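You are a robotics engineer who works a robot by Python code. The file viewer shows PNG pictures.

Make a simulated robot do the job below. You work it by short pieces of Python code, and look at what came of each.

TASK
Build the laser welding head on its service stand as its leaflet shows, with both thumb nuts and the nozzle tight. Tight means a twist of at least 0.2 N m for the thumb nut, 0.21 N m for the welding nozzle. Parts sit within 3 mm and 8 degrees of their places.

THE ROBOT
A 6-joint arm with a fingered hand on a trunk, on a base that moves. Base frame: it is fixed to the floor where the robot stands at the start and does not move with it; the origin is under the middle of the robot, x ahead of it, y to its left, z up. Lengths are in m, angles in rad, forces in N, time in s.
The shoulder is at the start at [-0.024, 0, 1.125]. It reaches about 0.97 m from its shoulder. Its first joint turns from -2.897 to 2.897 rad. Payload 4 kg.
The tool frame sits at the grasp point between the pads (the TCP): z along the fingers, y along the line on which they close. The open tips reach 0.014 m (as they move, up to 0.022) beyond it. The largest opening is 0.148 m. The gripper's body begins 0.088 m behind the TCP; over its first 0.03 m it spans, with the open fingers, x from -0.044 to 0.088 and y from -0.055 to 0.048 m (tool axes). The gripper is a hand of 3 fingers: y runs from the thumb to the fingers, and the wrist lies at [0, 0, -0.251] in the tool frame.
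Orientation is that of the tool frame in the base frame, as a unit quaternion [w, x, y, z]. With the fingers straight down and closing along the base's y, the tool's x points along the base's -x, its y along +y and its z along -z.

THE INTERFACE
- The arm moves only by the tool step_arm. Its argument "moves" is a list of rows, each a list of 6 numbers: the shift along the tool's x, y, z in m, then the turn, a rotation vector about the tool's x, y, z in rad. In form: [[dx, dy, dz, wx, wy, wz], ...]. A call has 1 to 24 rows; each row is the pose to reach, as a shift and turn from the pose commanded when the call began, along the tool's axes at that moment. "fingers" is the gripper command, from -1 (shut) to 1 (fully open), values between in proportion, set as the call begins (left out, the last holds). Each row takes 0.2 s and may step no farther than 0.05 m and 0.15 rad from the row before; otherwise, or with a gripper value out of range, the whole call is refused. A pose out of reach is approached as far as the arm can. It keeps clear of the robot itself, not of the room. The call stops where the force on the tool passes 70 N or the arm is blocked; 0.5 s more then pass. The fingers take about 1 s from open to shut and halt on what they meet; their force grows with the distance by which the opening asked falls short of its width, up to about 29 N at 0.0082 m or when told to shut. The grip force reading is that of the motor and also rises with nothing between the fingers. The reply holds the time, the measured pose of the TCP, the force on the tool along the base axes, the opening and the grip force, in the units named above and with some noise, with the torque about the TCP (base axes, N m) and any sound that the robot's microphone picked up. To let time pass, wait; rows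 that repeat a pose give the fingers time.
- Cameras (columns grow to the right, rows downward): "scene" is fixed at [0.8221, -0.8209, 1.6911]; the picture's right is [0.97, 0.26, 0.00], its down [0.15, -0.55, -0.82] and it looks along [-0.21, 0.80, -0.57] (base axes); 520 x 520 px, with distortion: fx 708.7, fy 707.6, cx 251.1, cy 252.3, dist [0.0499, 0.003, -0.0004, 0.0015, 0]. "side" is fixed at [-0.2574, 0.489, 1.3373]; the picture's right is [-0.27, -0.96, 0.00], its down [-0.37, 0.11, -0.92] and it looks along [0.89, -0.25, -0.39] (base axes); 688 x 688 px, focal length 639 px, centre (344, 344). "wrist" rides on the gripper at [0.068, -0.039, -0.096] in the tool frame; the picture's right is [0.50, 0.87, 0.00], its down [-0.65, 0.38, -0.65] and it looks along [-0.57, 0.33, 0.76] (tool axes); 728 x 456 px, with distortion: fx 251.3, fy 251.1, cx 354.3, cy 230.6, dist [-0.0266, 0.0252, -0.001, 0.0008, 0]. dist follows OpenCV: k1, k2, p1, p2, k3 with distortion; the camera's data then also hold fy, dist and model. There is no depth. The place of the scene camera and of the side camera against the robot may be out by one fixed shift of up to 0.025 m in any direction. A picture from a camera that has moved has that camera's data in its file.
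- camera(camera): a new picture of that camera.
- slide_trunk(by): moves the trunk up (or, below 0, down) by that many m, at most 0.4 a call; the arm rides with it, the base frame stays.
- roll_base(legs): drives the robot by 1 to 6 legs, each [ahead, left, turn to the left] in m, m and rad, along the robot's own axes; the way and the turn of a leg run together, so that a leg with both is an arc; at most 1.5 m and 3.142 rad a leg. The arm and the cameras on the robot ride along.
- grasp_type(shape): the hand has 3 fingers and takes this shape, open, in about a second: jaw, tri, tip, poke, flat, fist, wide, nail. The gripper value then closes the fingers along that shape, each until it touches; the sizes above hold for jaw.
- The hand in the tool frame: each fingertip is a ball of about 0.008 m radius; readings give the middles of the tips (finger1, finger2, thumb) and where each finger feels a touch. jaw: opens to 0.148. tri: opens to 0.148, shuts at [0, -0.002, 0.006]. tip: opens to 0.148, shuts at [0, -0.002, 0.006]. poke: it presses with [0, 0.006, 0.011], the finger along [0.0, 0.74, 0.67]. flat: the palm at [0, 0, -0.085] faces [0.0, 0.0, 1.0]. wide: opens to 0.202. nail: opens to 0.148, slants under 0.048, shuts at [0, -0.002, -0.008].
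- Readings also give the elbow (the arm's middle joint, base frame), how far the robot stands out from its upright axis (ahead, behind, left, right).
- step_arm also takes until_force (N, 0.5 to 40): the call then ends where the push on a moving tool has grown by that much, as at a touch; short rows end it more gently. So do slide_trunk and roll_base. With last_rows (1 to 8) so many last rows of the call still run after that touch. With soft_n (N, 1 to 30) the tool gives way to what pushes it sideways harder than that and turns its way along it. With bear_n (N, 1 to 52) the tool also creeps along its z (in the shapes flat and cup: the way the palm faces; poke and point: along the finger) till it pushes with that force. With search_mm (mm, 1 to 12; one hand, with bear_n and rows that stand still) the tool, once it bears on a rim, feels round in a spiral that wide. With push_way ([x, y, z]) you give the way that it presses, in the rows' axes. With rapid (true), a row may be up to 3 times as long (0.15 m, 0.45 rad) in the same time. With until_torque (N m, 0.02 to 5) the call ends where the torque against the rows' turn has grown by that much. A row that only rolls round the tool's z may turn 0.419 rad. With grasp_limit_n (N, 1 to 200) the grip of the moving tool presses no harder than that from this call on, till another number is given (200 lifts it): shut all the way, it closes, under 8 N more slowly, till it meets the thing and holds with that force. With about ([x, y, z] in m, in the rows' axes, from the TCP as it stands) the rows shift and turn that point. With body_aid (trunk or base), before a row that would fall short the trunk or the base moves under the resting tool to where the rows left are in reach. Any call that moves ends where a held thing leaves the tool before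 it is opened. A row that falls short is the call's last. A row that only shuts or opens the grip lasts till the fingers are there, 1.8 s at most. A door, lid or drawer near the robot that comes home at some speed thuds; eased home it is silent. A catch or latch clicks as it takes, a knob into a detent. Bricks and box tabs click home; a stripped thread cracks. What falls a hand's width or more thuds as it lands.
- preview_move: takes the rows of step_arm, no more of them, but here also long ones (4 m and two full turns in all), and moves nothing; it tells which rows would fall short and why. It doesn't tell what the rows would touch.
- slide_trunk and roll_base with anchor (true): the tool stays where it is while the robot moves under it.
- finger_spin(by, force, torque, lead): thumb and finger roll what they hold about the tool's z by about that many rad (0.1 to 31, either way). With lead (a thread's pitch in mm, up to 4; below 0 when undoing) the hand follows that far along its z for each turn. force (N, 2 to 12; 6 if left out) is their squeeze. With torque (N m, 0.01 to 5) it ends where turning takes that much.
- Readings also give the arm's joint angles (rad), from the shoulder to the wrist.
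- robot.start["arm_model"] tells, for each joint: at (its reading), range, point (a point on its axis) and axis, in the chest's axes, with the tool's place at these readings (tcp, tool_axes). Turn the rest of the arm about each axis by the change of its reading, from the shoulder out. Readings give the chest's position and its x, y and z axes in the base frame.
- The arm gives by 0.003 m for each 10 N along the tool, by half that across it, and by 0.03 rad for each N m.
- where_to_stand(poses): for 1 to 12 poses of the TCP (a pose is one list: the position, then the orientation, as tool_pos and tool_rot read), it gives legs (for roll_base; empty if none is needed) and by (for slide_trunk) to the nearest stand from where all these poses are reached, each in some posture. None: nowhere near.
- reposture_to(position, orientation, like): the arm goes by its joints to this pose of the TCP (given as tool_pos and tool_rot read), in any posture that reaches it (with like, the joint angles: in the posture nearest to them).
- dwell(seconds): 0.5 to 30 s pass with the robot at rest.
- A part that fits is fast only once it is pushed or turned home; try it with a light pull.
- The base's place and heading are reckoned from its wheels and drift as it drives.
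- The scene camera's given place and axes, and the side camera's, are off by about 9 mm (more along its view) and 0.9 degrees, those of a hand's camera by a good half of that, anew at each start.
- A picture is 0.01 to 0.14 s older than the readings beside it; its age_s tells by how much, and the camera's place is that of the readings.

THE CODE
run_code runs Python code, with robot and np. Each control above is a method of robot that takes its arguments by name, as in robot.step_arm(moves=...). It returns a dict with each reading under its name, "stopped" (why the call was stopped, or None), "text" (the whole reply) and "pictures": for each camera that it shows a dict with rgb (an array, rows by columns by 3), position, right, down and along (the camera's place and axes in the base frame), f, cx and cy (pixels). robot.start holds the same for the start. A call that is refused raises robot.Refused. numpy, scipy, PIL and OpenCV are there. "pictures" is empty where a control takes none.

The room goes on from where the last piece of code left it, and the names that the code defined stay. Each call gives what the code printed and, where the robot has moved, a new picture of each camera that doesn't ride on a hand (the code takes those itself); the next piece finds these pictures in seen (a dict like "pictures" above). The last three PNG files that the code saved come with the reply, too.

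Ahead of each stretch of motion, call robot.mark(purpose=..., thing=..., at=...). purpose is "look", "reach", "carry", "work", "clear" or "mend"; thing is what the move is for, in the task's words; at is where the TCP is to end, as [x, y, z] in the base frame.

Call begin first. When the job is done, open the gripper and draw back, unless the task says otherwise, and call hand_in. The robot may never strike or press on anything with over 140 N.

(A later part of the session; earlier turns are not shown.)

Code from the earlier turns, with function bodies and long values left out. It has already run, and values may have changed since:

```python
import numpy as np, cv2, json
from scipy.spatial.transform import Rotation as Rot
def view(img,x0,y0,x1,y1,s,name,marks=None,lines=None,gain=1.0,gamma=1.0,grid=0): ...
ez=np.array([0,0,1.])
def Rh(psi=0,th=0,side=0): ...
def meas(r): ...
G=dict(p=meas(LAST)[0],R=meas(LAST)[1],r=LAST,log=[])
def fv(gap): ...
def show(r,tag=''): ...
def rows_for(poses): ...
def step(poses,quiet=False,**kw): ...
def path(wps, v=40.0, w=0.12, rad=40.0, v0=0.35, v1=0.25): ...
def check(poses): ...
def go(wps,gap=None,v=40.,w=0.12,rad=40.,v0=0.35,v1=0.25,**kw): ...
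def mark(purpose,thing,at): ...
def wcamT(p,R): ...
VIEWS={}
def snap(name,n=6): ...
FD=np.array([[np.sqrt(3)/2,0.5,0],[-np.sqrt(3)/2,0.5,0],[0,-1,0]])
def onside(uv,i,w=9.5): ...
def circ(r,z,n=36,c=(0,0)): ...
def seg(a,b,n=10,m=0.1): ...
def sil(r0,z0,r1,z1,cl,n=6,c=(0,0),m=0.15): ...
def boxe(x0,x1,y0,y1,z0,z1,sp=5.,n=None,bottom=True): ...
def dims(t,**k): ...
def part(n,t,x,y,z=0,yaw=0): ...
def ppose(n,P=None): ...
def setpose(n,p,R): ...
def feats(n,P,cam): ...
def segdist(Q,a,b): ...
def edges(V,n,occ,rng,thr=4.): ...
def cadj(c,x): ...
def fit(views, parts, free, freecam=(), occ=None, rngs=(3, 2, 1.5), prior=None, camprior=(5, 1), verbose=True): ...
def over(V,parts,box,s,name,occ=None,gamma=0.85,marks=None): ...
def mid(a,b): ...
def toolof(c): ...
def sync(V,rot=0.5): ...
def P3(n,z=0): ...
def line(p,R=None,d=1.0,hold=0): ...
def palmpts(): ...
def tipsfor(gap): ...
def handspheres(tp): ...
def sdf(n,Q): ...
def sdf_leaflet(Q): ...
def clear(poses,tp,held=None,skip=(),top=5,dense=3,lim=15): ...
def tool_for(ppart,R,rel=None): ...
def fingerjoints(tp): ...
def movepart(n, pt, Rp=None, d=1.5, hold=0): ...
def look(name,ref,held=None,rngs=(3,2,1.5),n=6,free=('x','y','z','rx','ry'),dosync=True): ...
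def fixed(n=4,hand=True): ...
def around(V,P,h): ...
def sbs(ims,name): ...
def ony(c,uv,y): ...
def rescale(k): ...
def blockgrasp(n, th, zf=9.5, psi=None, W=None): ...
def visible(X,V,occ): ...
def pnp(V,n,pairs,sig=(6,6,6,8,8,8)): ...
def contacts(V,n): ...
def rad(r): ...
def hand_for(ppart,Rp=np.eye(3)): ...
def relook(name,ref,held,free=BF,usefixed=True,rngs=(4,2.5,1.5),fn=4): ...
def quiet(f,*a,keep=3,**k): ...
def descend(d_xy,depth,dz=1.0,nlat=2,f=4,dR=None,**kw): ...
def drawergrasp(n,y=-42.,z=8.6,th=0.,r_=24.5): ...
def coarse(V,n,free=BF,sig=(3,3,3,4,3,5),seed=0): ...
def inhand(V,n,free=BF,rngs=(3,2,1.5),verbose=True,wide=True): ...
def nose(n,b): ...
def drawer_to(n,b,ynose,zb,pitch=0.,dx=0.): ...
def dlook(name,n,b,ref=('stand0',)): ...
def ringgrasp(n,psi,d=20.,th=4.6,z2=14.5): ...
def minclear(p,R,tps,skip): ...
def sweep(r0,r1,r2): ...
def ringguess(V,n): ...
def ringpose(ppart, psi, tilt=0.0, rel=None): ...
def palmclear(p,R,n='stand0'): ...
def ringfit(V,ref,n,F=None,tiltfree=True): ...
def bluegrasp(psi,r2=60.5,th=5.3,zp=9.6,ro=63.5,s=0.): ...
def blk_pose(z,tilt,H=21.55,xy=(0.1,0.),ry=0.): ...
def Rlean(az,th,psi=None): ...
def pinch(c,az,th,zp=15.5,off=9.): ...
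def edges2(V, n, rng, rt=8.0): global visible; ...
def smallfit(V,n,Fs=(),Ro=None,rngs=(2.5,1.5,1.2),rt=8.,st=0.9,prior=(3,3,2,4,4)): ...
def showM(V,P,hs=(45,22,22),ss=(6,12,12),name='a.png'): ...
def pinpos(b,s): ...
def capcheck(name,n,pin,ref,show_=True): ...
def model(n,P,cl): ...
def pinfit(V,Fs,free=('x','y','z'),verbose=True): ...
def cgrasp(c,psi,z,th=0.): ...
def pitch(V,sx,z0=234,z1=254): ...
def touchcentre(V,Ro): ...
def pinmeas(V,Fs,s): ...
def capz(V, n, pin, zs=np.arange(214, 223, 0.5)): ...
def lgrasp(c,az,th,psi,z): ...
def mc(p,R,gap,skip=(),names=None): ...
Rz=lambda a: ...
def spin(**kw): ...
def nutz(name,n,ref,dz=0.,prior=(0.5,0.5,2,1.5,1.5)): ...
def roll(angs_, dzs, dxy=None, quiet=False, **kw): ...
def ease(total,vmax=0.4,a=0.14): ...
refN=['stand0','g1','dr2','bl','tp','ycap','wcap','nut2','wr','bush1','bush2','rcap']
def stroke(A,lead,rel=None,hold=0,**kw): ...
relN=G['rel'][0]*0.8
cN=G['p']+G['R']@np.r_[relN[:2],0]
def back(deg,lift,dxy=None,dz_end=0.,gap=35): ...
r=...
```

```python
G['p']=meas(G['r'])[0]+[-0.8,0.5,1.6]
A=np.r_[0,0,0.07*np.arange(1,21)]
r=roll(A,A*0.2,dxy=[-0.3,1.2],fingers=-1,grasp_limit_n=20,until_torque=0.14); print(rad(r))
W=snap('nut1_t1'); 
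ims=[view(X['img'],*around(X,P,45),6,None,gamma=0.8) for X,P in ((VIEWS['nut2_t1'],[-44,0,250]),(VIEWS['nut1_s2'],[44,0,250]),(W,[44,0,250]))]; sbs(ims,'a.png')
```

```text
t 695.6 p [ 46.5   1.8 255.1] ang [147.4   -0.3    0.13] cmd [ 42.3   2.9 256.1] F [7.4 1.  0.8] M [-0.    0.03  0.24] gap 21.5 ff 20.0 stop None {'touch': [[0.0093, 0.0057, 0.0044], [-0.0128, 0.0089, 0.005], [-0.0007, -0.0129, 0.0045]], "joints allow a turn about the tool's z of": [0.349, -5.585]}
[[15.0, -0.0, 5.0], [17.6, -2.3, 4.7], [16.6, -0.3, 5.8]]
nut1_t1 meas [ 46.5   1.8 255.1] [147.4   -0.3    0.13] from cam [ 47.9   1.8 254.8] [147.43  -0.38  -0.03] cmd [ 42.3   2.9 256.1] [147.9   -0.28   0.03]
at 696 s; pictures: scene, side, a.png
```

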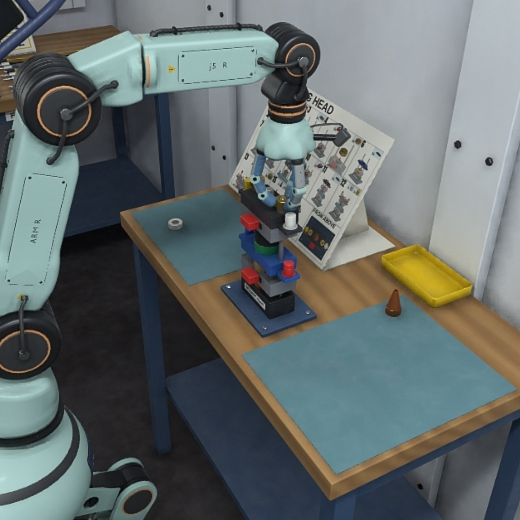

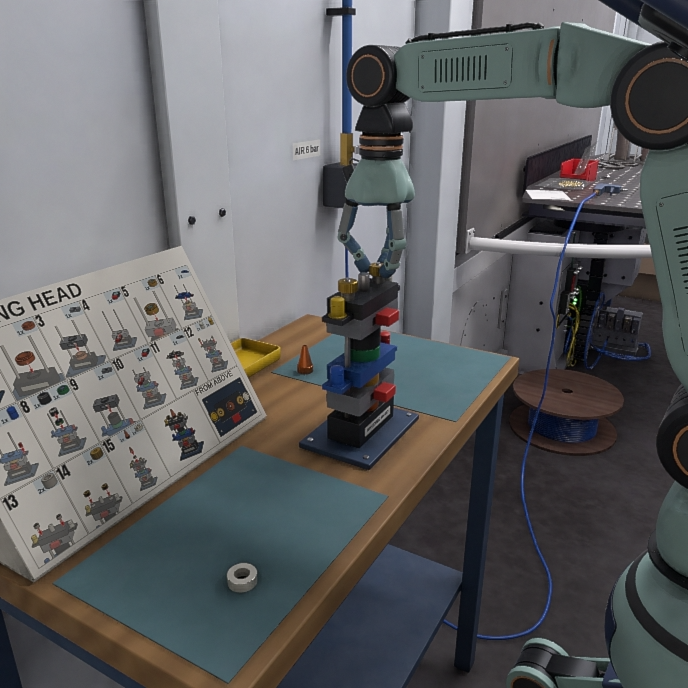

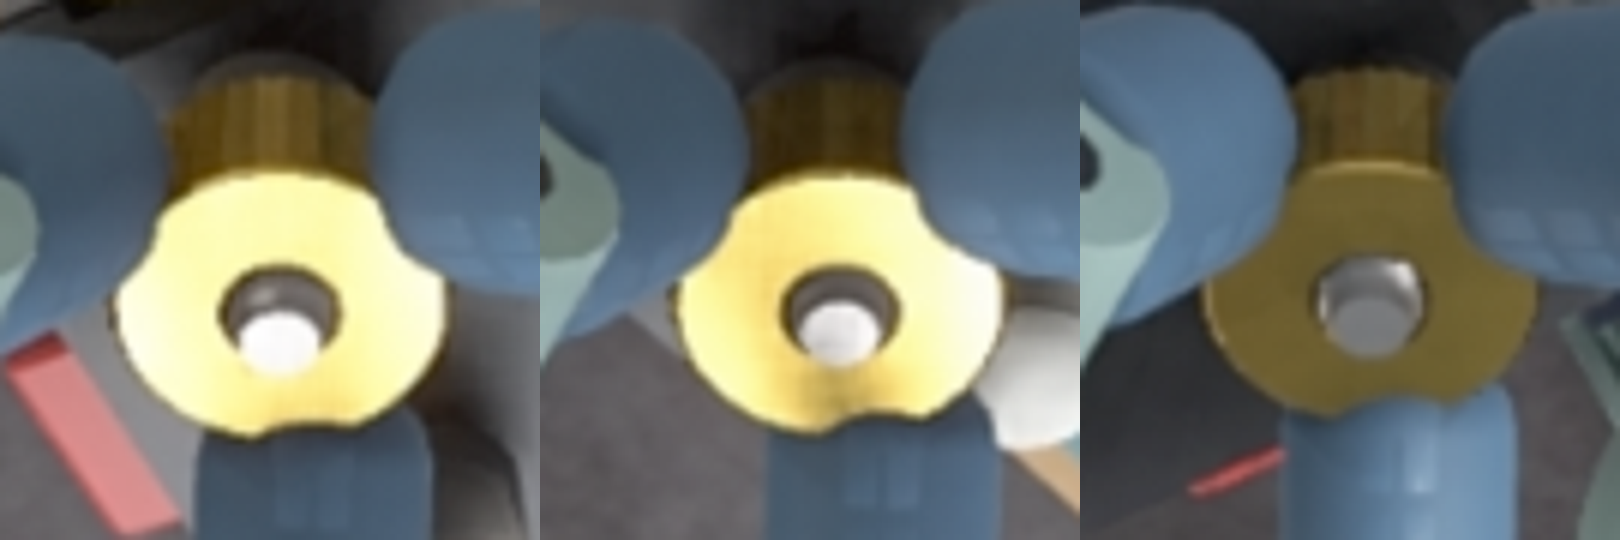

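```python
r=back(270,4.5,dxy=[1.5,-3.2],dz_end=-1.5); print(rad(r))
V=nutz('nut1_s3','nut1',refN,0.5); G.pop('rel')
ims=[view(F['img'],*around(F,[x,0,243],h),s,None,gamma=0.6) for x in (-44,44) for F,h,s in zip(G['F'],(18,18),(11,11))]; sbs(ims,'b.png')
```

```text
t 700.9 p [ 46.8  -2.1 256. ] ang [57.15  0.2   0.16] cmd [ 43.8  -0.3 257.6] F [-0.6 -0.2 -0.7] M [-0.01  0.01 -0.03] gap 37.0 ff 0.0 stop None {"joints allow a turn about the tool's z of": [5.061, -0.873]}
[[24.7, 0.8, 6.0], [26.2, 0.4, 5.9], [24.4, 0.2, 5.8]]
nut1_s3 meas [ 46.8  -2.1 256. ] [57.15  0.2   0.16] from cam [ 47.8  -3.2 257.4] [57.11  0.13  0.11] cmd [ 43.8  -0.3 257.6] [57.9   0.03  0.28]
n 535 med 0.44 
  cam 0 [ 1.72  0.08  1.74 -0.23  0.07  0.14] [0.12 0.14 0.15 0.04 0.03 0.05]
vision [ 46.73  -1.71 258.92] [57.53  0.05 -0.04] minus meas [-0.06  0.42  2.9 ] minus cmd [ 2.91 -1.36  1.28]
nut1 pts [59, 47, 52] [ 44.19   0.84 242.37  -0.64  -0.25] sd [0.14 0.14 0.14 0.58 0.46] rel [ 0.8   3.5  16.55]
tips in part [[-27.0, -4.3, 10.2], [9.1, 20.7, 10.9], [11.5, -23.0, 10.7]] touch []
at 701 s; pictures: scene, side, a.png, b.png
```

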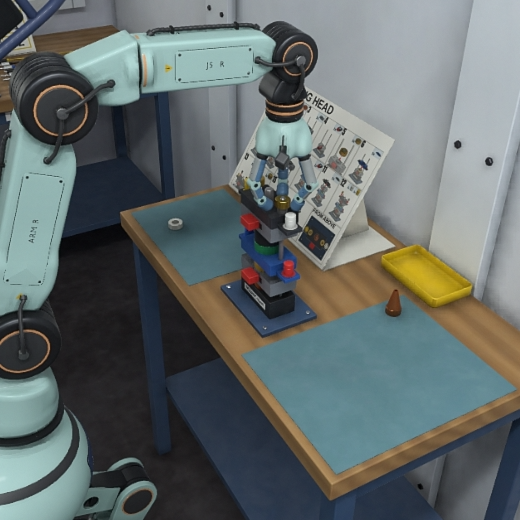

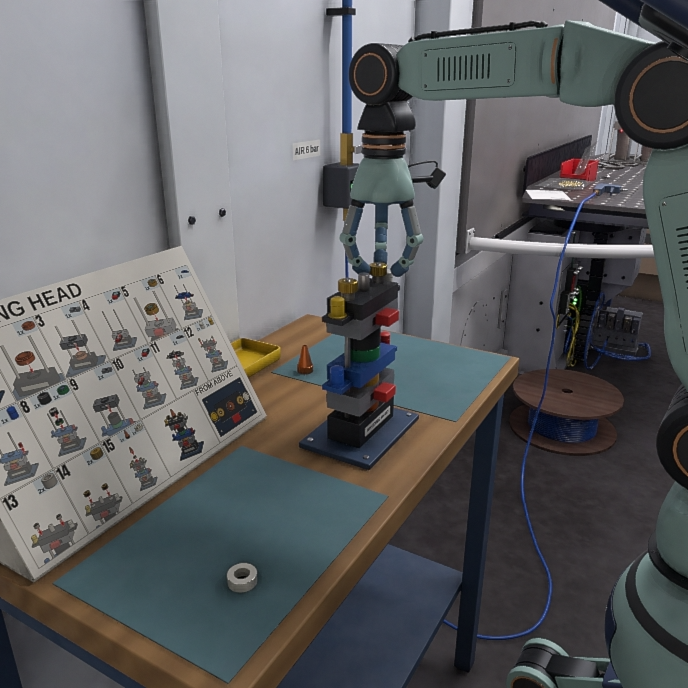

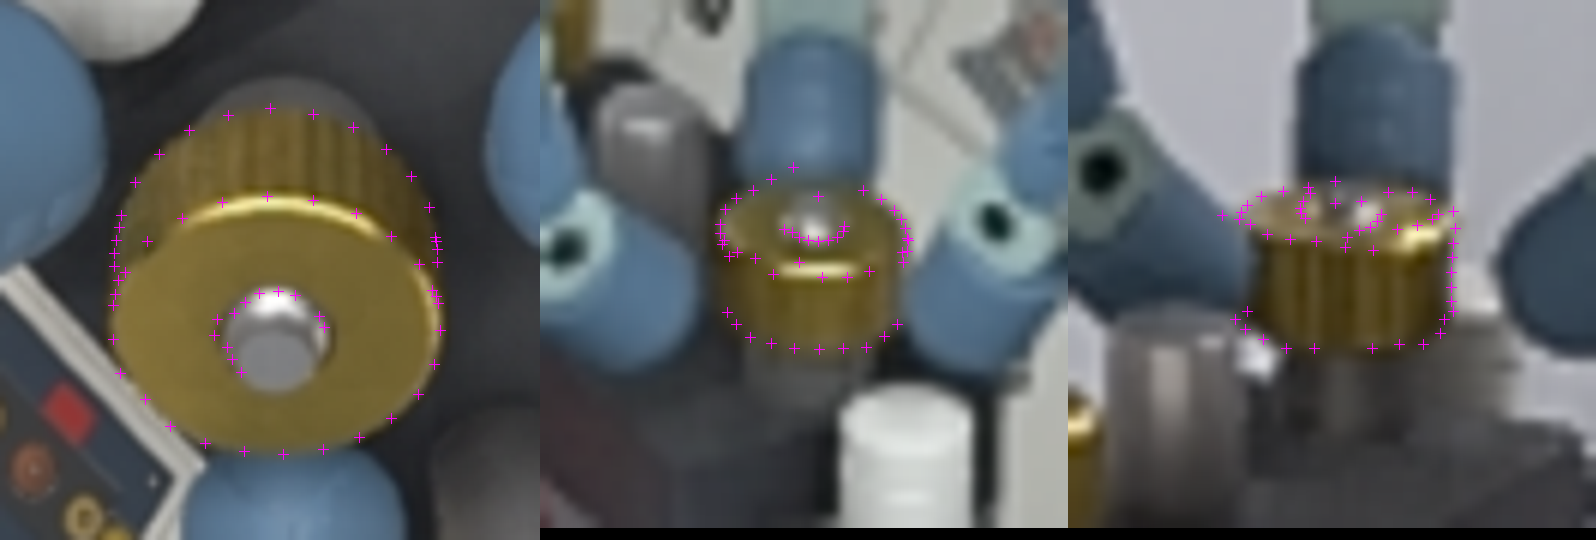

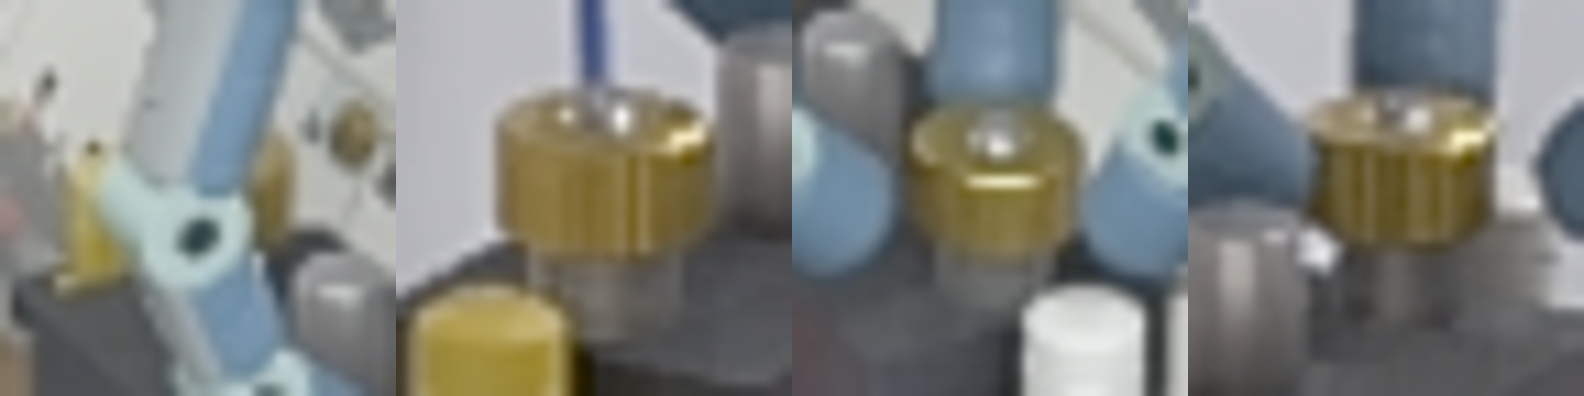

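```python
p0=G['p'].copy(); R=Rh(57.5,0)
r=step([(p0+[-1.2,1.2,-1.8],R),(p0+[-1.7,1.8,-3.3],R),(p0+[-1.7,1.8,-3.3],R)]); 
r=step([(G['p'],R)]*4,fingers=fv(14),grasp_limit_n=14); print(rad(r))
V=nutz('nut1_g2','nut1',refN,0.); G.pop('rel')
```

```text
t 701.6 p [ 44.3   0.2 254.2] ang [57.15  0.2   0.16] cmd [ 45.    0.1 255.6] F [0.6 1.  0. ] M [ 0.01  0.03 -0.01] gap 37.0 ff 0.1 stop None {"joints allow a turn about the tool's z of": [5.061, -0.873]}
 t 702.8 p [ 44.1   0.3 253.8] ang [57.15  0.2   0.16] cmd [ 45.    0.1 255.6] F [-1.1 -0.2  0.4] M [ 0.   -0.01  0.  ] gap 25.4 ff 10.2 stop None {'mean force': [0.06, 0.18, -0.11], 'touch': [[0.012, 0.0057, 0.0053], [-0.0109, 0.0059, 0.0044], [0.0007, -0.0141, 0.0048]], "joints allow a turn about the tool's z of": [5.061, -0.873]}
[[18.7, -0.0, 5.3], [18.0, 0.2, 4.7], [19.9, -0.7, 5.2]]
nut1_g2 meas [ 44.1   0.3 253.8] [57.15  0.2   0.16] from cam [ 44.5  -0.3 253.1] [57.07  0.14  0.07] cmd [ 45.    0.1 255.6] [57.5  0.   0. ]
n 532 med 0.4 
  cam 0 [-0.31  2.35  0.56 -0.21  0.04  0.72] [0.12 0.13 0.13 0.03 0.03 0.05]
vision [ 43.9    1.34 255.22] [57.96  0.03 -0.12] minus meas [-0.25  1.02  1.4 ] minus cmd [-1.13  1.25 -0.4 ]
nut1 pts [40, 37, 35] [ 44.07   1.1  241.83  -0.02  -0.29] sd [0.18 0.19 0.15 0.74 0.62] rel [-0.09 -0.28 13.39]
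tips in part [[-18.4, -1.6, 8.1], [7.9, 16.4, 8.8], [12.3, -15.7, 8.1]] touch [[-12.9, -2.1, 8.1], [5.7, 11.3, 9.1], [7.8, -11.7, 8.5]]
at 703 s; pictures: scene, side, a.png
```

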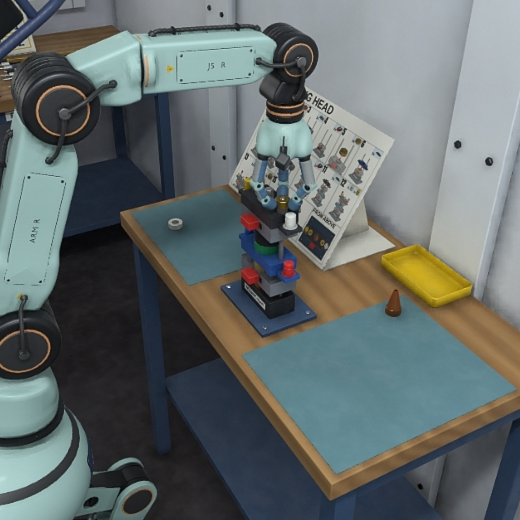

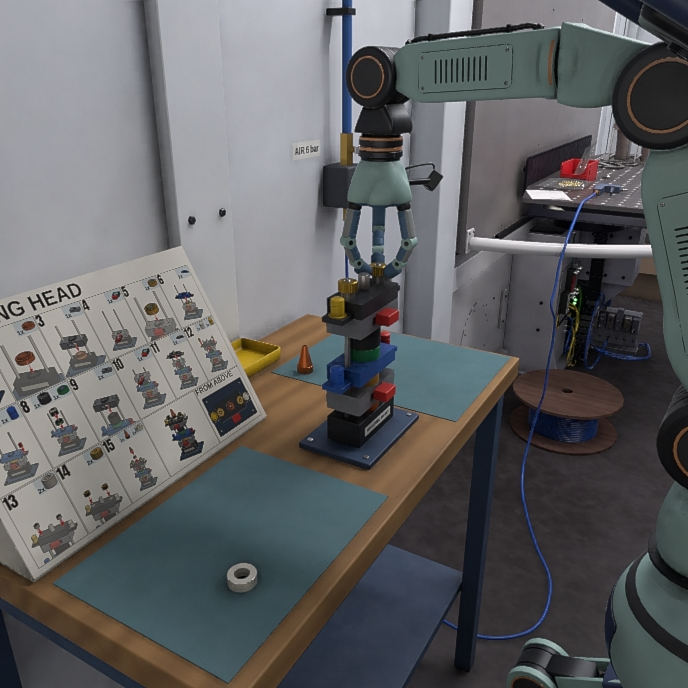

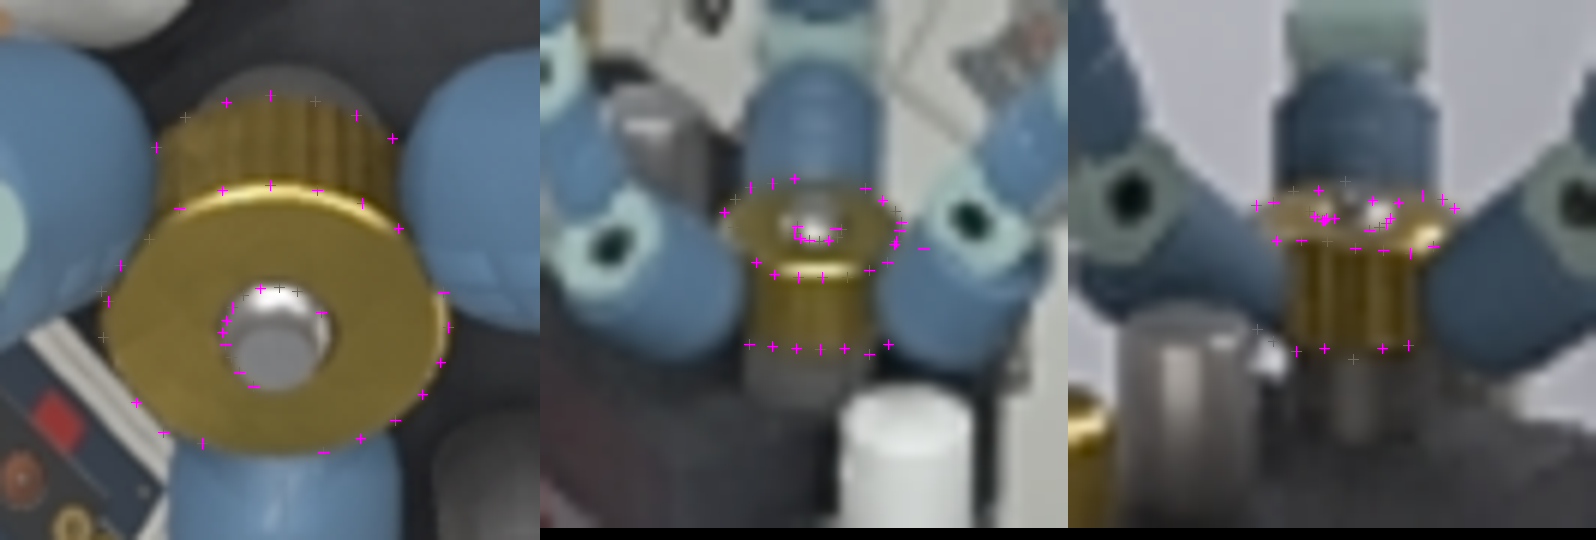

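```python
A=np.r_[0,0.08*np.arange(1,23)]
r=roll(A,A*0.2,fingers=-1,grasp_limit_n=20,until_torque=0.29); print(rad(r))
W=snap('nut1_t2'); 
ims=[view(X['img'],*around(X,P,45),6,None,gamma=0.8) for X,P in ((VIEWS['nut1_g2'],[44,0,250]),(W,[44,0,250]))]; sbs(ims,'a.png')
```

```text
t 706.7 p [ 43.9  -0.1 253.2] ang [10.99  0.27  0.56] cmd [ 43.9  -0.1 253.2] F [-0.5  0.2 -0.8] M [ 0.03 -0.03  0.29] gap 24.7 ff 20.0 stop stopped in row 13: the torque grew by the amount asked; the commanded pose is now the measured one {'touch': [[0.0104, 0.0071, 0.0041], [-0.0117, 0.0059, 0.0053], [-0.0001, -0.0143, 0.0049]], "joints allow a turn about the tool's z of": [4.189, -1.571], 'stopped in row 13': 'the torque grew by the amount asked; the commanded pose is now the measured one'}
[[17.0, 1.0, 4.2], [18.3, 0.7, 5.7], [18.6, 1.0, 4.1]]
nut1_t2 meas [ 43.9  -0.1 253.2] [10.99  0.27  0.56] from cam [ 43.4   0.7 252. ] [10.98  0.31  0.43] cmd [ 43.9  -0.1 253.2] [10.99  0.27  0.56]
at 707 s; pictures: scene, side, a.png
```

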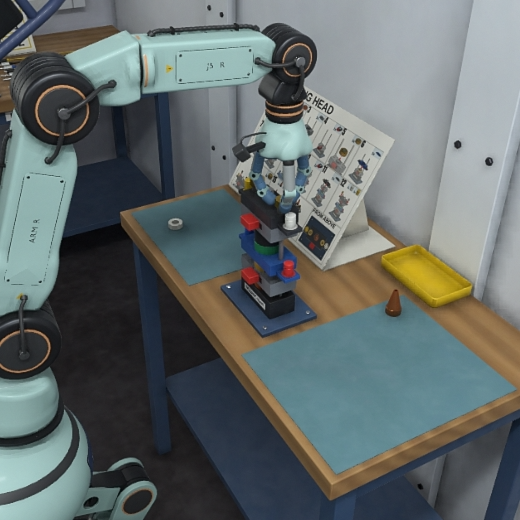

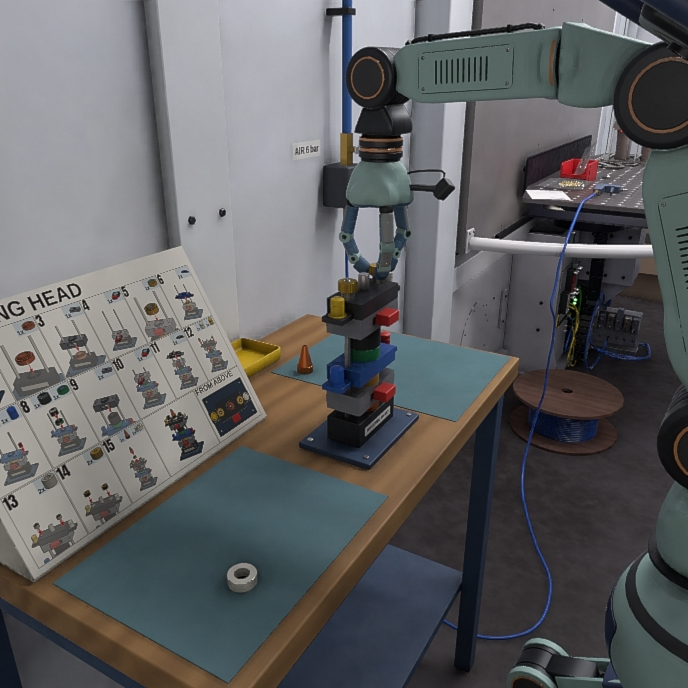

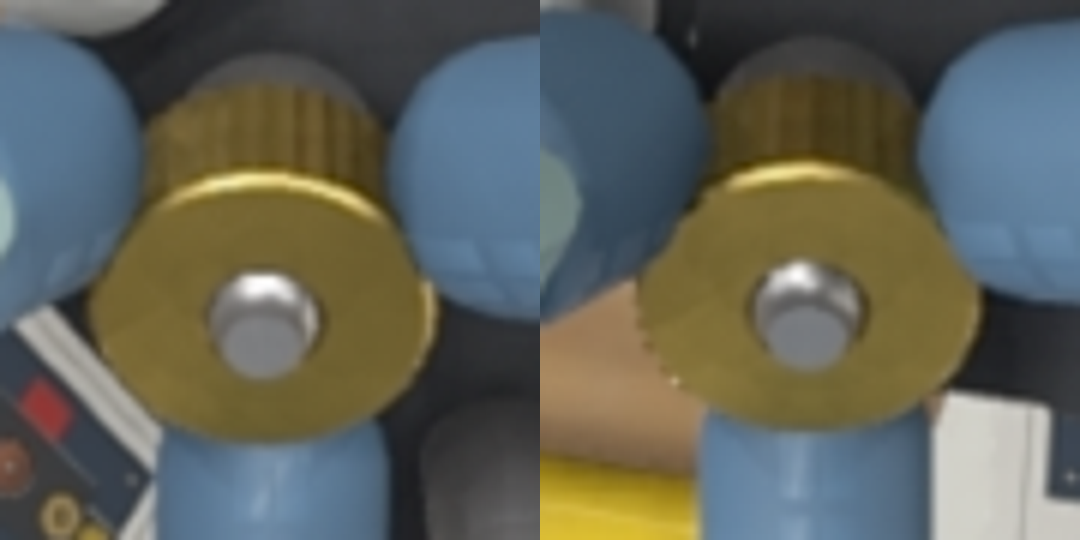

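```python
setpose('nut1',[44,0.3,241.6],np.eye(3))
G['p']=meas(G['r'])[0]+[-0.5,0.3,1.6]; p0=G['p'].copy(); R=G['R']
mark('clear','thumb nut',p0+[0,0,22])
r=step([(p0,R)]*3,fingers=fv(35),grasp_limit_n=200); print(rad(r))
assert min(x[0] for x in rad(r))>22.5
Rl=Rh(-5,0); pl=np.array([-44,0.2,254.6])
mark('reach','thumb nut',pl)
wps=[(p0+[0,0,26],R),(pl+[0,0,27],Rl),(pl+[0,0,10],Rl)]
ps=path(wps,v=24,rad=13,v0=0.3); print(len(ps),clear(ps,35,top=6))
r=go(wps,v=24,rad=13,v0=0.3)
V=nutz('nut2_r','nut2',refN[:7]+['nut1','bush1'],0.); G.pop('rel')
```

```text
t 708.2 p [ 43.9   0.  253.2] ang [10.41  0.35  0.47] cmd [ 43.4   0.2 254.8] F [-0.8 -0.4 -0.4] M [-0.03 -0.    0.03] gap 35.6 ff 0.1 stop None {'mean force': [-0.08, -0.03, 0.13], "joints allow a turn about the tool's z of": [4.189, -1.571]}
[[24.3, -0.1, 6.9], [25.9, -0.2, 6.7], [24.9, 0.5, 5.5]]
8 t2-nut1 3.4@0; t1-nut1 3.9@0; t0-nut1 4.3@0; t2-nut2 4.6@7; t0-nut2 4.6@7; t1-nut2 4.9@7
 t 710.2 p [-41.3  -0.4 265. ] ang [-5.58  0.16 -0.03] cmd [-44.    0.2 264.6] F [ 0.6 -0.7  0.4] M [-0.05 -0.01  0.02] gap 36.2 ff 0.0 stop None {"joints allow a turn about the tool's z of": [3.665, -2.094]}
nut2_r meas [-41.3  -0.4 265. ] [-5.58  0.16 -0.03] from cam [-43.2   0.2 263.9] [-5.49  0.28 -0.27] cmd [-44.    0.2 264.6] [-5.  0.  0.]
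n 358 med 0.31 
  cam 0 [ 0.11 -0.41  1.28 -0.11  0.05  0.33] [0.21 0.14 0.18 0.03 0.06 0.05]
vision [-43.66  -0.46 265.69] [-5.03  0.03 -0.14] minus meas [-2.32 -0.09  0.66] minus cmd [ 0.34 -0.66  1.09]
nut2 pts [60, 28, 36] [-44.39   0.04 242.24  -0.65  -1.09] sd [0.1  0.18 0.24 0.52 0.62] rel [-0.71  0.42 23.44]
tips in part [[-22.2, -12.4, 18.3], [3.1, 25.1, 17.0], [21.2, -15.4, 17.3]] touch []
at 710 s; pictures: scene, side, a.png
```

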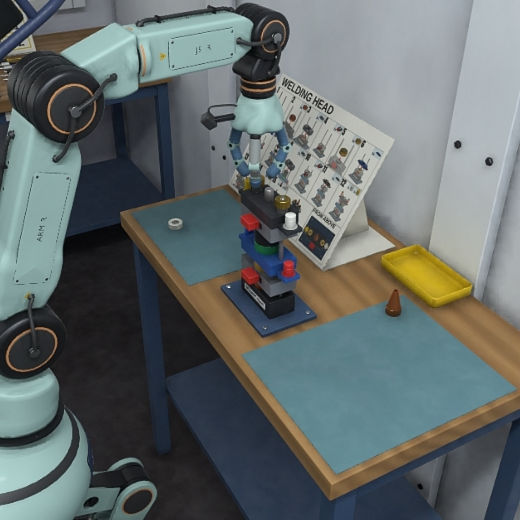

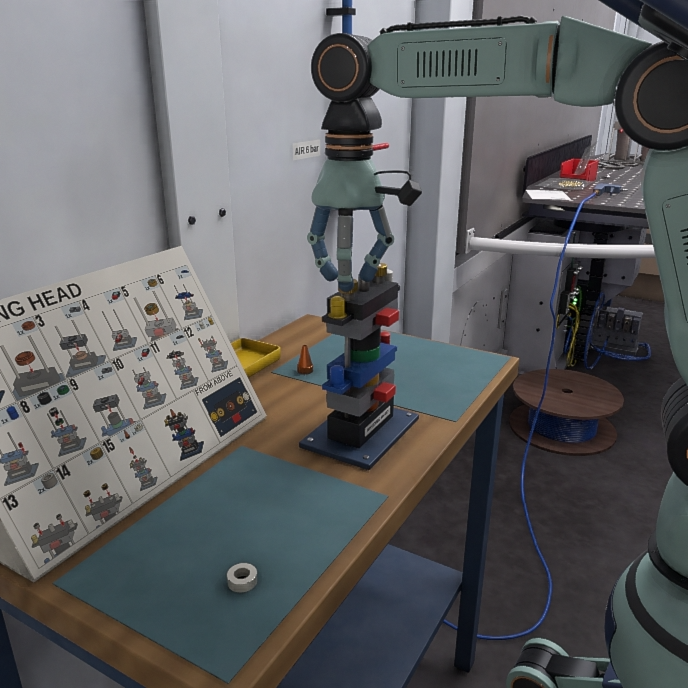

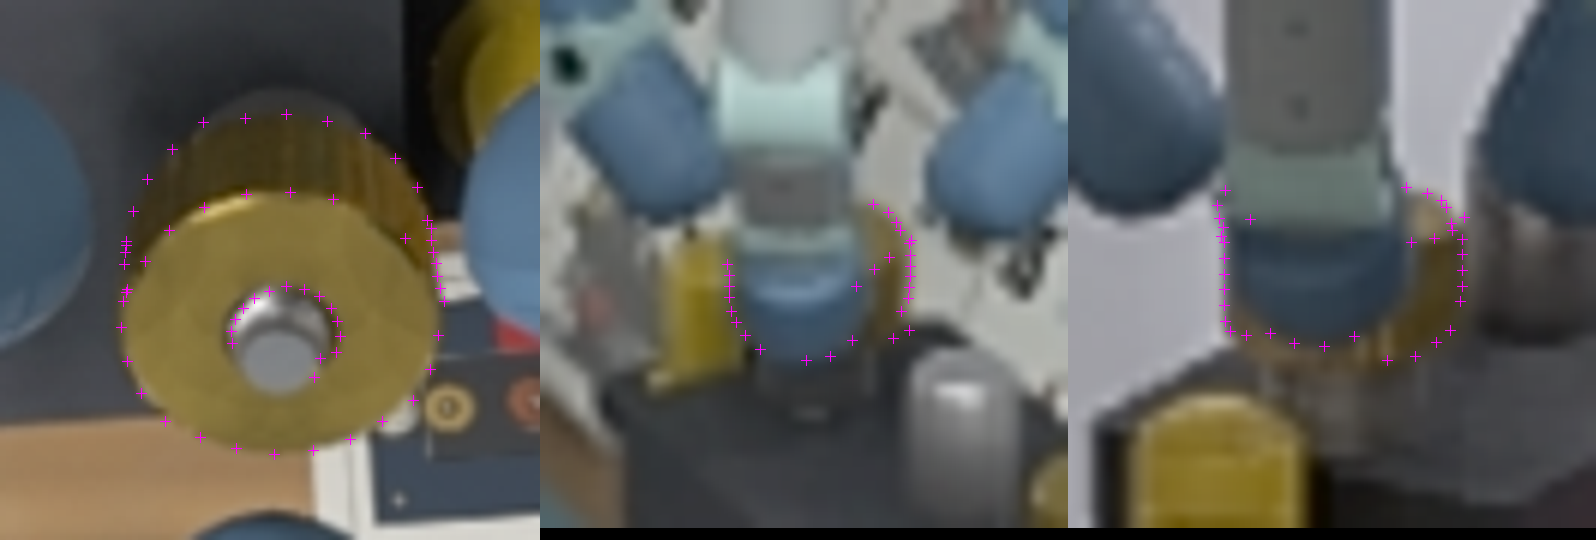

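```python
setpose('nut2',[-44.2,0,241.3],np.eye(3))
p0=G['p'].copy(); R=G['R']
r=step([(p0+np.array([-0.3,0.4,0])+[0,0,-z],R) for z in (3,7,9.8,10.8)],until_force=5)
mark('work','thumb nut',G['p'])
r=step([(G['p'],R)]*3,fingers=fv(14),grasp_limit_n=14); print(rad(r))
W0=snap('nut2_r1')
A=np.r_[0,0.07*np.arange(1,23)]
r=roll(A,A*0.1,fingers=-1,grasp_limit_n=20,until_torque=0.28); print(rad(r))
W=snap('nut2_r2')
ims=[view(X['img'],*around(X,P,45),6,None,gamma=0.8) for X,P in ((W0,[-44,0,250]),(W,[-44,0,250]))]; sbs(ims,'a.png')
```

```text
t 711.4 p [-44.    1.4 253.5] ang [-5.47  0.16 -0.03] cmd [-44.   -0.1 254.9] F [-0.   1.1  1.1] M [0.02 0.04 0.02] gap 36.2 ff 0.1 stop None {'touch': [[0.0182, 0.0163, 0.0148], None, None], "joints allow a turn about the tool's z of": [3.665, -2.094]}
 t 712.8 p [-44.4   1.2 253. ] ang [-5.58  0.06 -0.09] cmd [-44.   -0.1 254.9] F [-1.7 -0.6  0.1] M [-0.02  0.01 -0.01] gap 30.5 ff 9.5 stop None {'mean force': [-0.42, 0.12, 0.42], 'touch': [[0.0112, 0.0063, 0.0044], [-0.0113, 0.0071, 0.0039], [-0.001, -0.0142, 0.0033]], "joints allow a turn about the tool's z of": [3.665, -2.094]}
[[17.3, -0.1, 4.6], [18.8, 0.5, 4.2], [20.4, 0.6, 4.0]]
nut2_r1 meas [-44.4   1.2 253. ] [-5.58  0.06 -0.09] from cam [-43.7   0.7 252.3] [-5.36  0.24 -0.23] cmd [-44.   -0.1 254.9] [-5.2   0.09 -0.12]
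 t 715.9 p [-47.1  -0.6 251.9] ang [-32.83   0.07   0.15] cmd [-47.1  -0.6 251.9] F [-1.6 -2.5 -0.5] M [ 0.   -0.06  0.34] gap 28.5 ff 20.5 stop stopped in row 9: the torque grew by the amount asked; the commanded pose is now the measured one {'touch': [[0.0087, 0.0044, 0.0025], [-0.0122, 0.0079, 0.0042], [-0.001, -0.0141, 0.004]], "joints allow a turn about the tool's z of": [3.316, -2.618], 'stopped in row 9': 'the torque grew by the amount asked; the commanded pose is now the measured one'}
[[14.2, -1.5, 2.4], [18.3, -1.9, 3.8], [19.5, -0.1, 4.2]]
nut2_r2 meas [-47.1  -0.6 251.9] [-32.83   0.07   0.15] from cam [-47.5   1.7 250.9] [-32.72  -0.01   0.06] cmd [-47.1  -0.6 251.9] [-32.83   0.07   0.15]
at 716 s; pictures: scene, side, a.png
```

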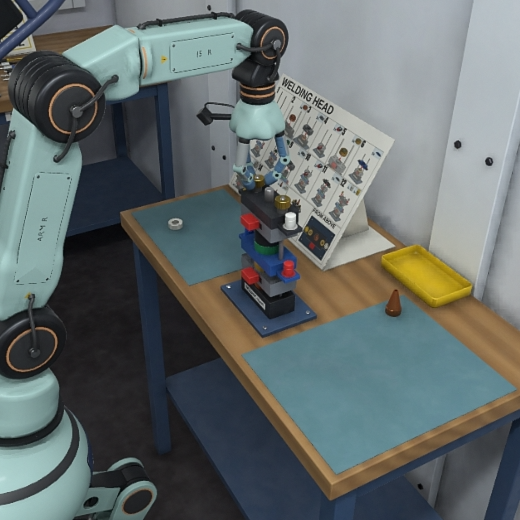

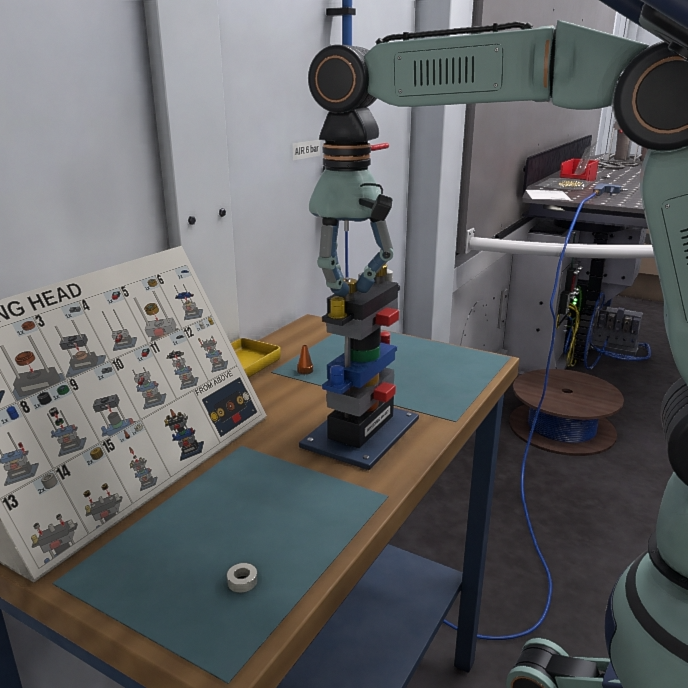

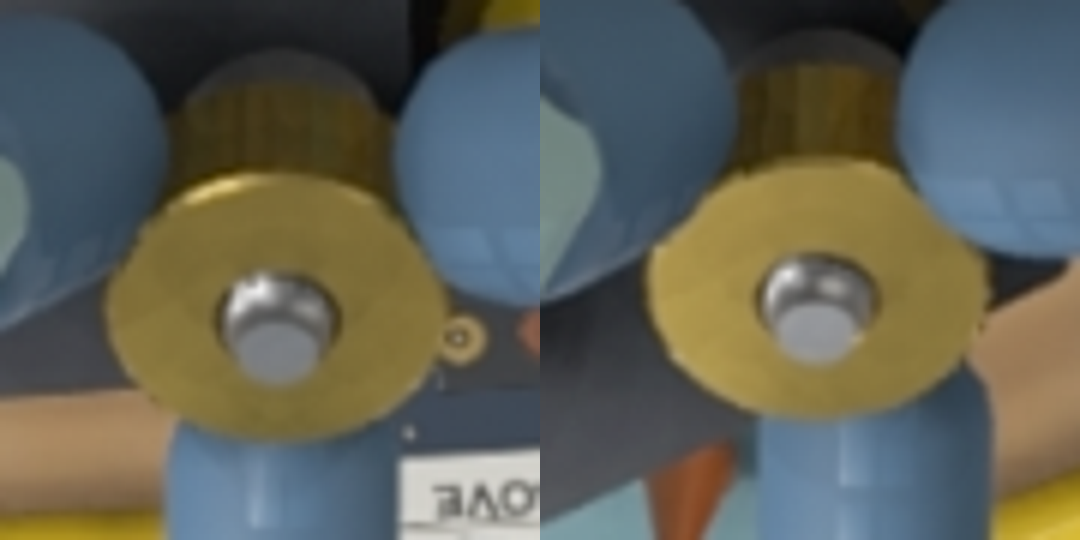

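```python
def tipsr(rr,z=5.5): return FD*rr+ez*z
def mct(p,R,tp,names):
    m=(1e9,'')
    for k,(X,rr) in handspheres(tp).items():
        Q=X@R.T+p
        for n in names: m=min(m,(round(float(sdf(n,Q).min()-rr),1),k+'-'+n))
    return m
nm=['nut1','nut2','bush1','bush2','stand0','ycap','wcap']
for psi in (0,60):
  for h in (0,2,4,6,8,10):
    print('ring',psi,h,[mct(np.array([0,0,229.4+h+9+5.5]),Rh(psi,0),tipsr(rr),nm) for rr in (22,26.5)])
for h in (12,14,16,18,20,22):
    rc=13.8-(h-12.1)*0.258
    print('noz',h,[mct(np.array([0,0,240.8+h+5.]),Rh(30,0),tipsr(rr,5.),nm) for rr in (rc+5.7,rc+11)])
```

```text
ring 0 0 [(-0.9, 'f0-nut2'), (-0.7, 'd0-nut2')]
ring 0 2 [(-0.0, 'd0-nut2'), (-0.6, 'd0-nut2')]
ring 0 4 [(0.3, 'd0-nut2'), (-0.5, 'd0-nut2')]
ring 0 6 [(0.7, 'd0-nut2'), (-0.2, 'd0-nut2')]
ring 0 8 [(1.2, 'd0-nut2'), (0.0, 'd0-nut2')]
ring 0 10 [(1.7, 'd0-nut2'), (0.4, 'd0-nut2')]
ring 60 0 [(-1.3, 'f2-nut1'), (-1.0, 'd2-nut1')]
ring 60 2 [(-0.4, 'd2-nut1'), (-1.0, 'd2-nut1')]
ring 60 4 [(-0.1, 'd2-nut1'), (-0.9, 'd2-nut1')]
ring 60 6 [(0.3, 'd2-nut1'), (-0.6, 'd2-nut1')]
ring 60 8 [(0.8, 'd2-nut1'), (-0.4, 'd2-nut1')]
ring 60 10 [(1.3, 'd2-nut1'), (-0.0, 'd2-nut1')]
noz 12 [(-1.8, 'd2-nut1'), (-4.1, 'd2-nut1')]
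noz 14 [(-0.1, 'd2-nut1'), (-2.0, 'd2-nut1')]
noz 16 [(1.8, 'd2-nut1'), (-0.8, 't2-nut1')]
noz 18 [(3.7, 'd2-nut1'), (0.5, 't2-nut1')]
noz 20 [(5.7, 'd2-nut1'), (2.0, 't2-nut1')]
noz 22 [(7.7, 'd2-nut1'), (3.7, 't2-nut1')]
at 716 s; pictures: none, as the robot has not moved
```

```python
G['p']=meas(G['r'])[0]+[-0.5,-0.5,1.6]; p0=G['p'].copy(); R=G['R']
mark('clear','thumb nut',p0+[0,0,32])
r=step([(p0,R)]*2+[(p0+[2,0.5,1.5],R)]*2,fingers=fv(35),grasp_limit_n=200); print(rad(r))
assert min(x[0] for x in rad(r))>22
pgr,Rgr=cgrasp(P3('wr'),0,8.3); phr=pgr+[0,0,20]
mark('reach','white ring',pgr)
wps=[(G['p']+[0,0,34],R),(np.array([-150,-15,285.]),Rh(-25,0)),(phr+[25,3,125],Rh(-4,0)),(phr+[1,0,25],Rgr),(phr,Rgr)]
ps=path(wps,v0=0.2); print(len(ps),clear(ps,44,top=8,lim=25))
r=go(wps,gap=44,v0=0.2); print(rad(r))
V=look('wr_h',['wr'],rngs=(7,5,3,2,1.5))
over(V,['wr'],(220,80,520,330),3,'a.png')
```

```text
t 717.6 p [-42.6  -0.4 253.5] ang [-33.41  -0.08   0.21] cmd [-45.6  -0.6 255. ] F [-1.8 -0.7  0.2] M [ 0.01 -0.03  0.03] gap 32.8 ff 0.0 stop None {'touch': [[0.0129, 0.0038, 0.0037], None, None], "joints allow a turn about the tool's z of": [3.316, -2.618]}
[[20.8, -3.9, 3.8], [21.3, -1.3, 3.8], [22.1, -0.4, 4.6]]
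Traceback (most recent call last):
  File "code281", line 4, in <module>
    assert min(x[0] for x in rad(r))>22
           ^^^^^^^^^^^^^^^^^^^^^^^^^^^^
AssertionError
at 718 s; pictures: scene, side
```

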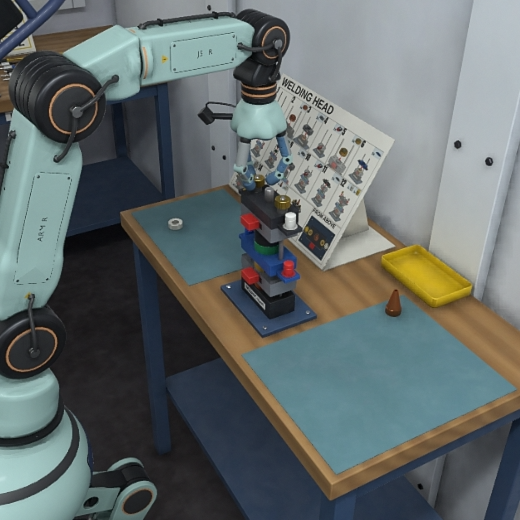

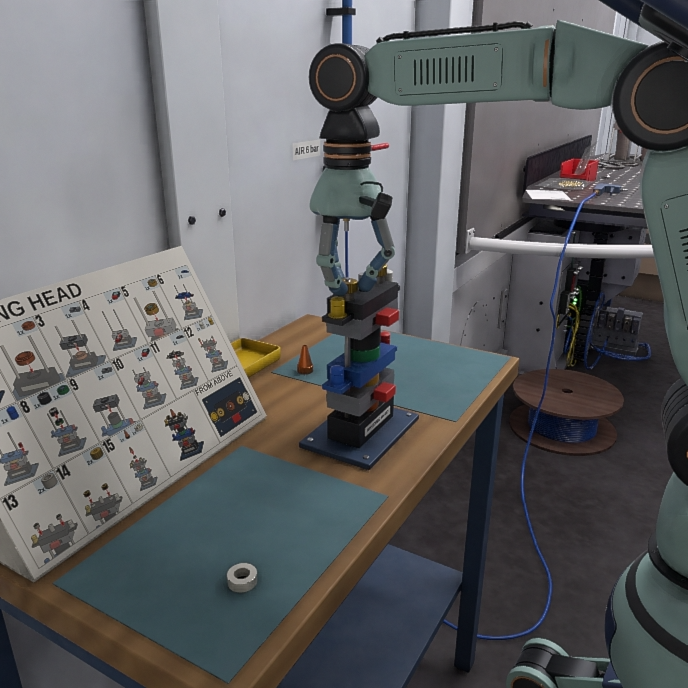

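```python
pgr,Rgr=cgrasp(P3('wr'),0,8.3); phr=pgr+[0,0,20]
mark('reach','white ring',pgr)
wps=[(G['p']+[-2,0,34],R),(np.array([-150,-15,285.]),Rh(-25,0)),(phr+[25,3,125],Rh(-4,0)),(phr+[1,0,25],Rgr),(phr,Rgr)]
ps=path(wps,v0=0.15); print(len(ps),clear(ps,44,top=8,lim=25))
r=go(wps,gap=44,v0=0.15); print(rad(r))
V=look('wr_h',['wr'],rngs=(7,5,3,2,1.5))
over(V,['wr'],(220,80,520,330),3,'a.png')
```

```text
15 t1-nut2 6.9@0; t2-nut2 8.1@0; t0-ycap 8.6@0; t0-nut2 10.1@0; d1-nut2 12.3@0; d2-nut2 13.4@0; t1-wr 13.6@14; t0-wr 13.6@14
 t 721.1 p [-340.4  -34.8   31.7] ang [-0.52 -0.02 -0.16] cmd [-342.4  -40.8   34.3] F [0.6 0.4 1. ] M [0.02 0.02 0.  ] gap 43.4 ff 0.1 stop None {"joints allow a turn about the tool's z of": [3.142, -2.793]}
[[30.0, 0.5, 6.3], [30.7, 0.4, 6.3], [29.9, -0.5, 6.1]]
wr_h meas [-340.4  -34.8   31.7] [-0.52 -0.02 -0.16] from cam [-339.9  -36.1   31.8] [-0.33 -0.03 -0.28] cmd [-342.4  -40.8   34.3] [-0.  0.  0.]
n 65 med 0.29 
  cam 0 [ 2.1   2.72  0.4  -0.05 -0.16 -0.1 ] [0.82 0.71 0.6  0.34 0.35 0.39]
vision [-339.02  -35.99   33.62] [-0.38 -0.06  0.01] minus meas [ 1.38 -1.21  1.9 ] minus cmd [ 3.36  4.79 -0.68]
at 721 s; pictures: scene, side, a.png
```

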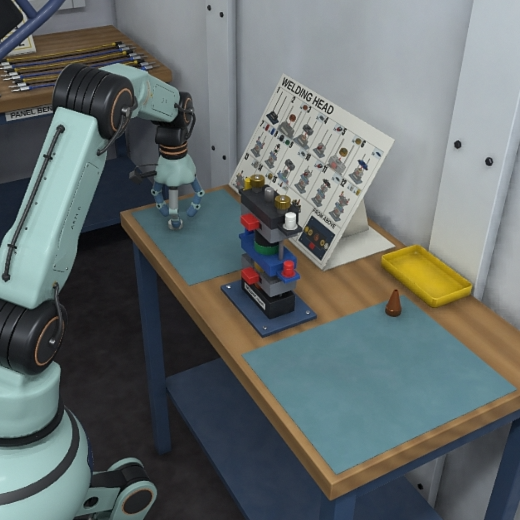

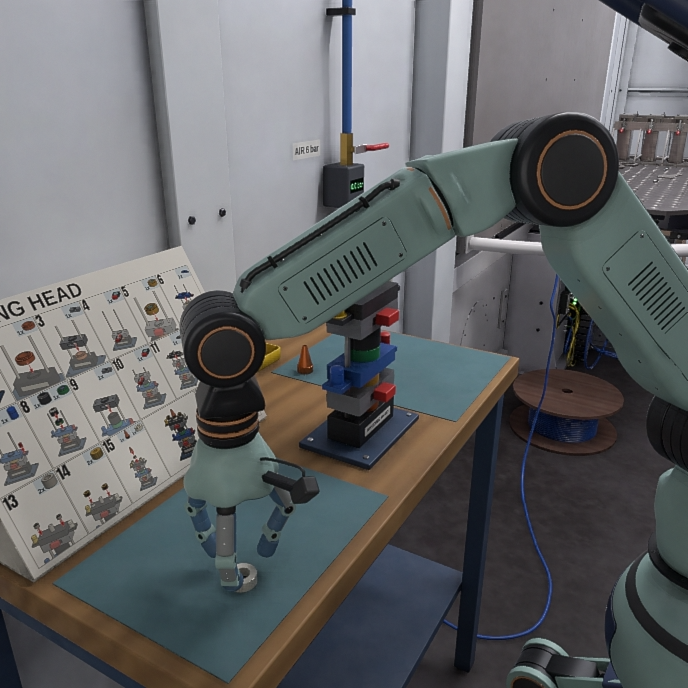

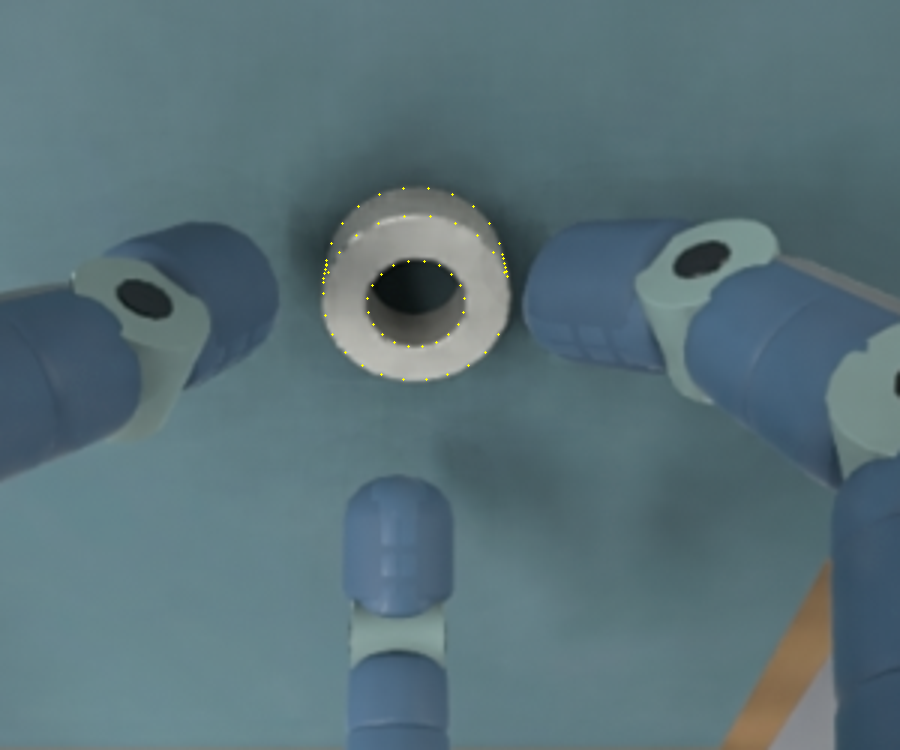

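```python
tg=pgr+[0.8,1.0,0]
ps=path([(tg+[0,0,10],Rgr),(tg+[0,0,3.5],Rgr)],v=7,v1=0.4,rad=4); ps+=[(tg+[0,0,3.5-k*0.8],Rgr) for k in range(1,7)]
r=step(ps,until_force=2.0); print(rad(r))
V=look('wr_g',['wr'],rngs=(5,3,2,1.5))
print('off',(G['p']-pgr).round(2)); contacts(V,'wr')
```

```text
t 723.5 p [-342.   -40.3   14. ] ang [-0.52  0.05 -0.25] cmd [-341.6  -39.8   13. ] F [-0.7 -0.2  0.4] M [ 0.02  0.01 -0.01] gap 43.6 ff 0.1 stop None {'touch': [None, [-0.0277, 0.011, 0.0156], None], "joints allow a turn about the tool's z of": [3.142, -2.793]}
[[30.0, 0.5, 6.3], [30.7, 0.4, 6.3], [29.9, -0.5, 6.1]]
wr_g meas [-342.   -40.3   14. ] [-0.52  0.05 -0.25] from cam [-344.2  -39.4   12.9] [-0.49  0.1  -0.23] cmd [-341.6  -39.8   13. ] [-0.  0.  0.]
n 66 med 0.23 
  cam 0 [ 0.09  0.27  1.7  -0.15 -0.06 -0.  ] [0.72 0.53 0.56 0.32 0.34 0.39]
vision [-341.99  -39.77   14.7 ] [-0.34 -0.1  -0.1 ] minus meas [0.04 0.54 0.68] minus cmd [-0.41  0.01  1.7 ]
off [0.39 1.01 0.4 ]
tips in part [[-25.9, -13.4, 8.5], [1.0, 31.7, 8.4], [26.4, -13.7, 8.6]] touch [None, [4.9, 30.4, -1.0], None]
at 724 s; pictures: scene, side
```

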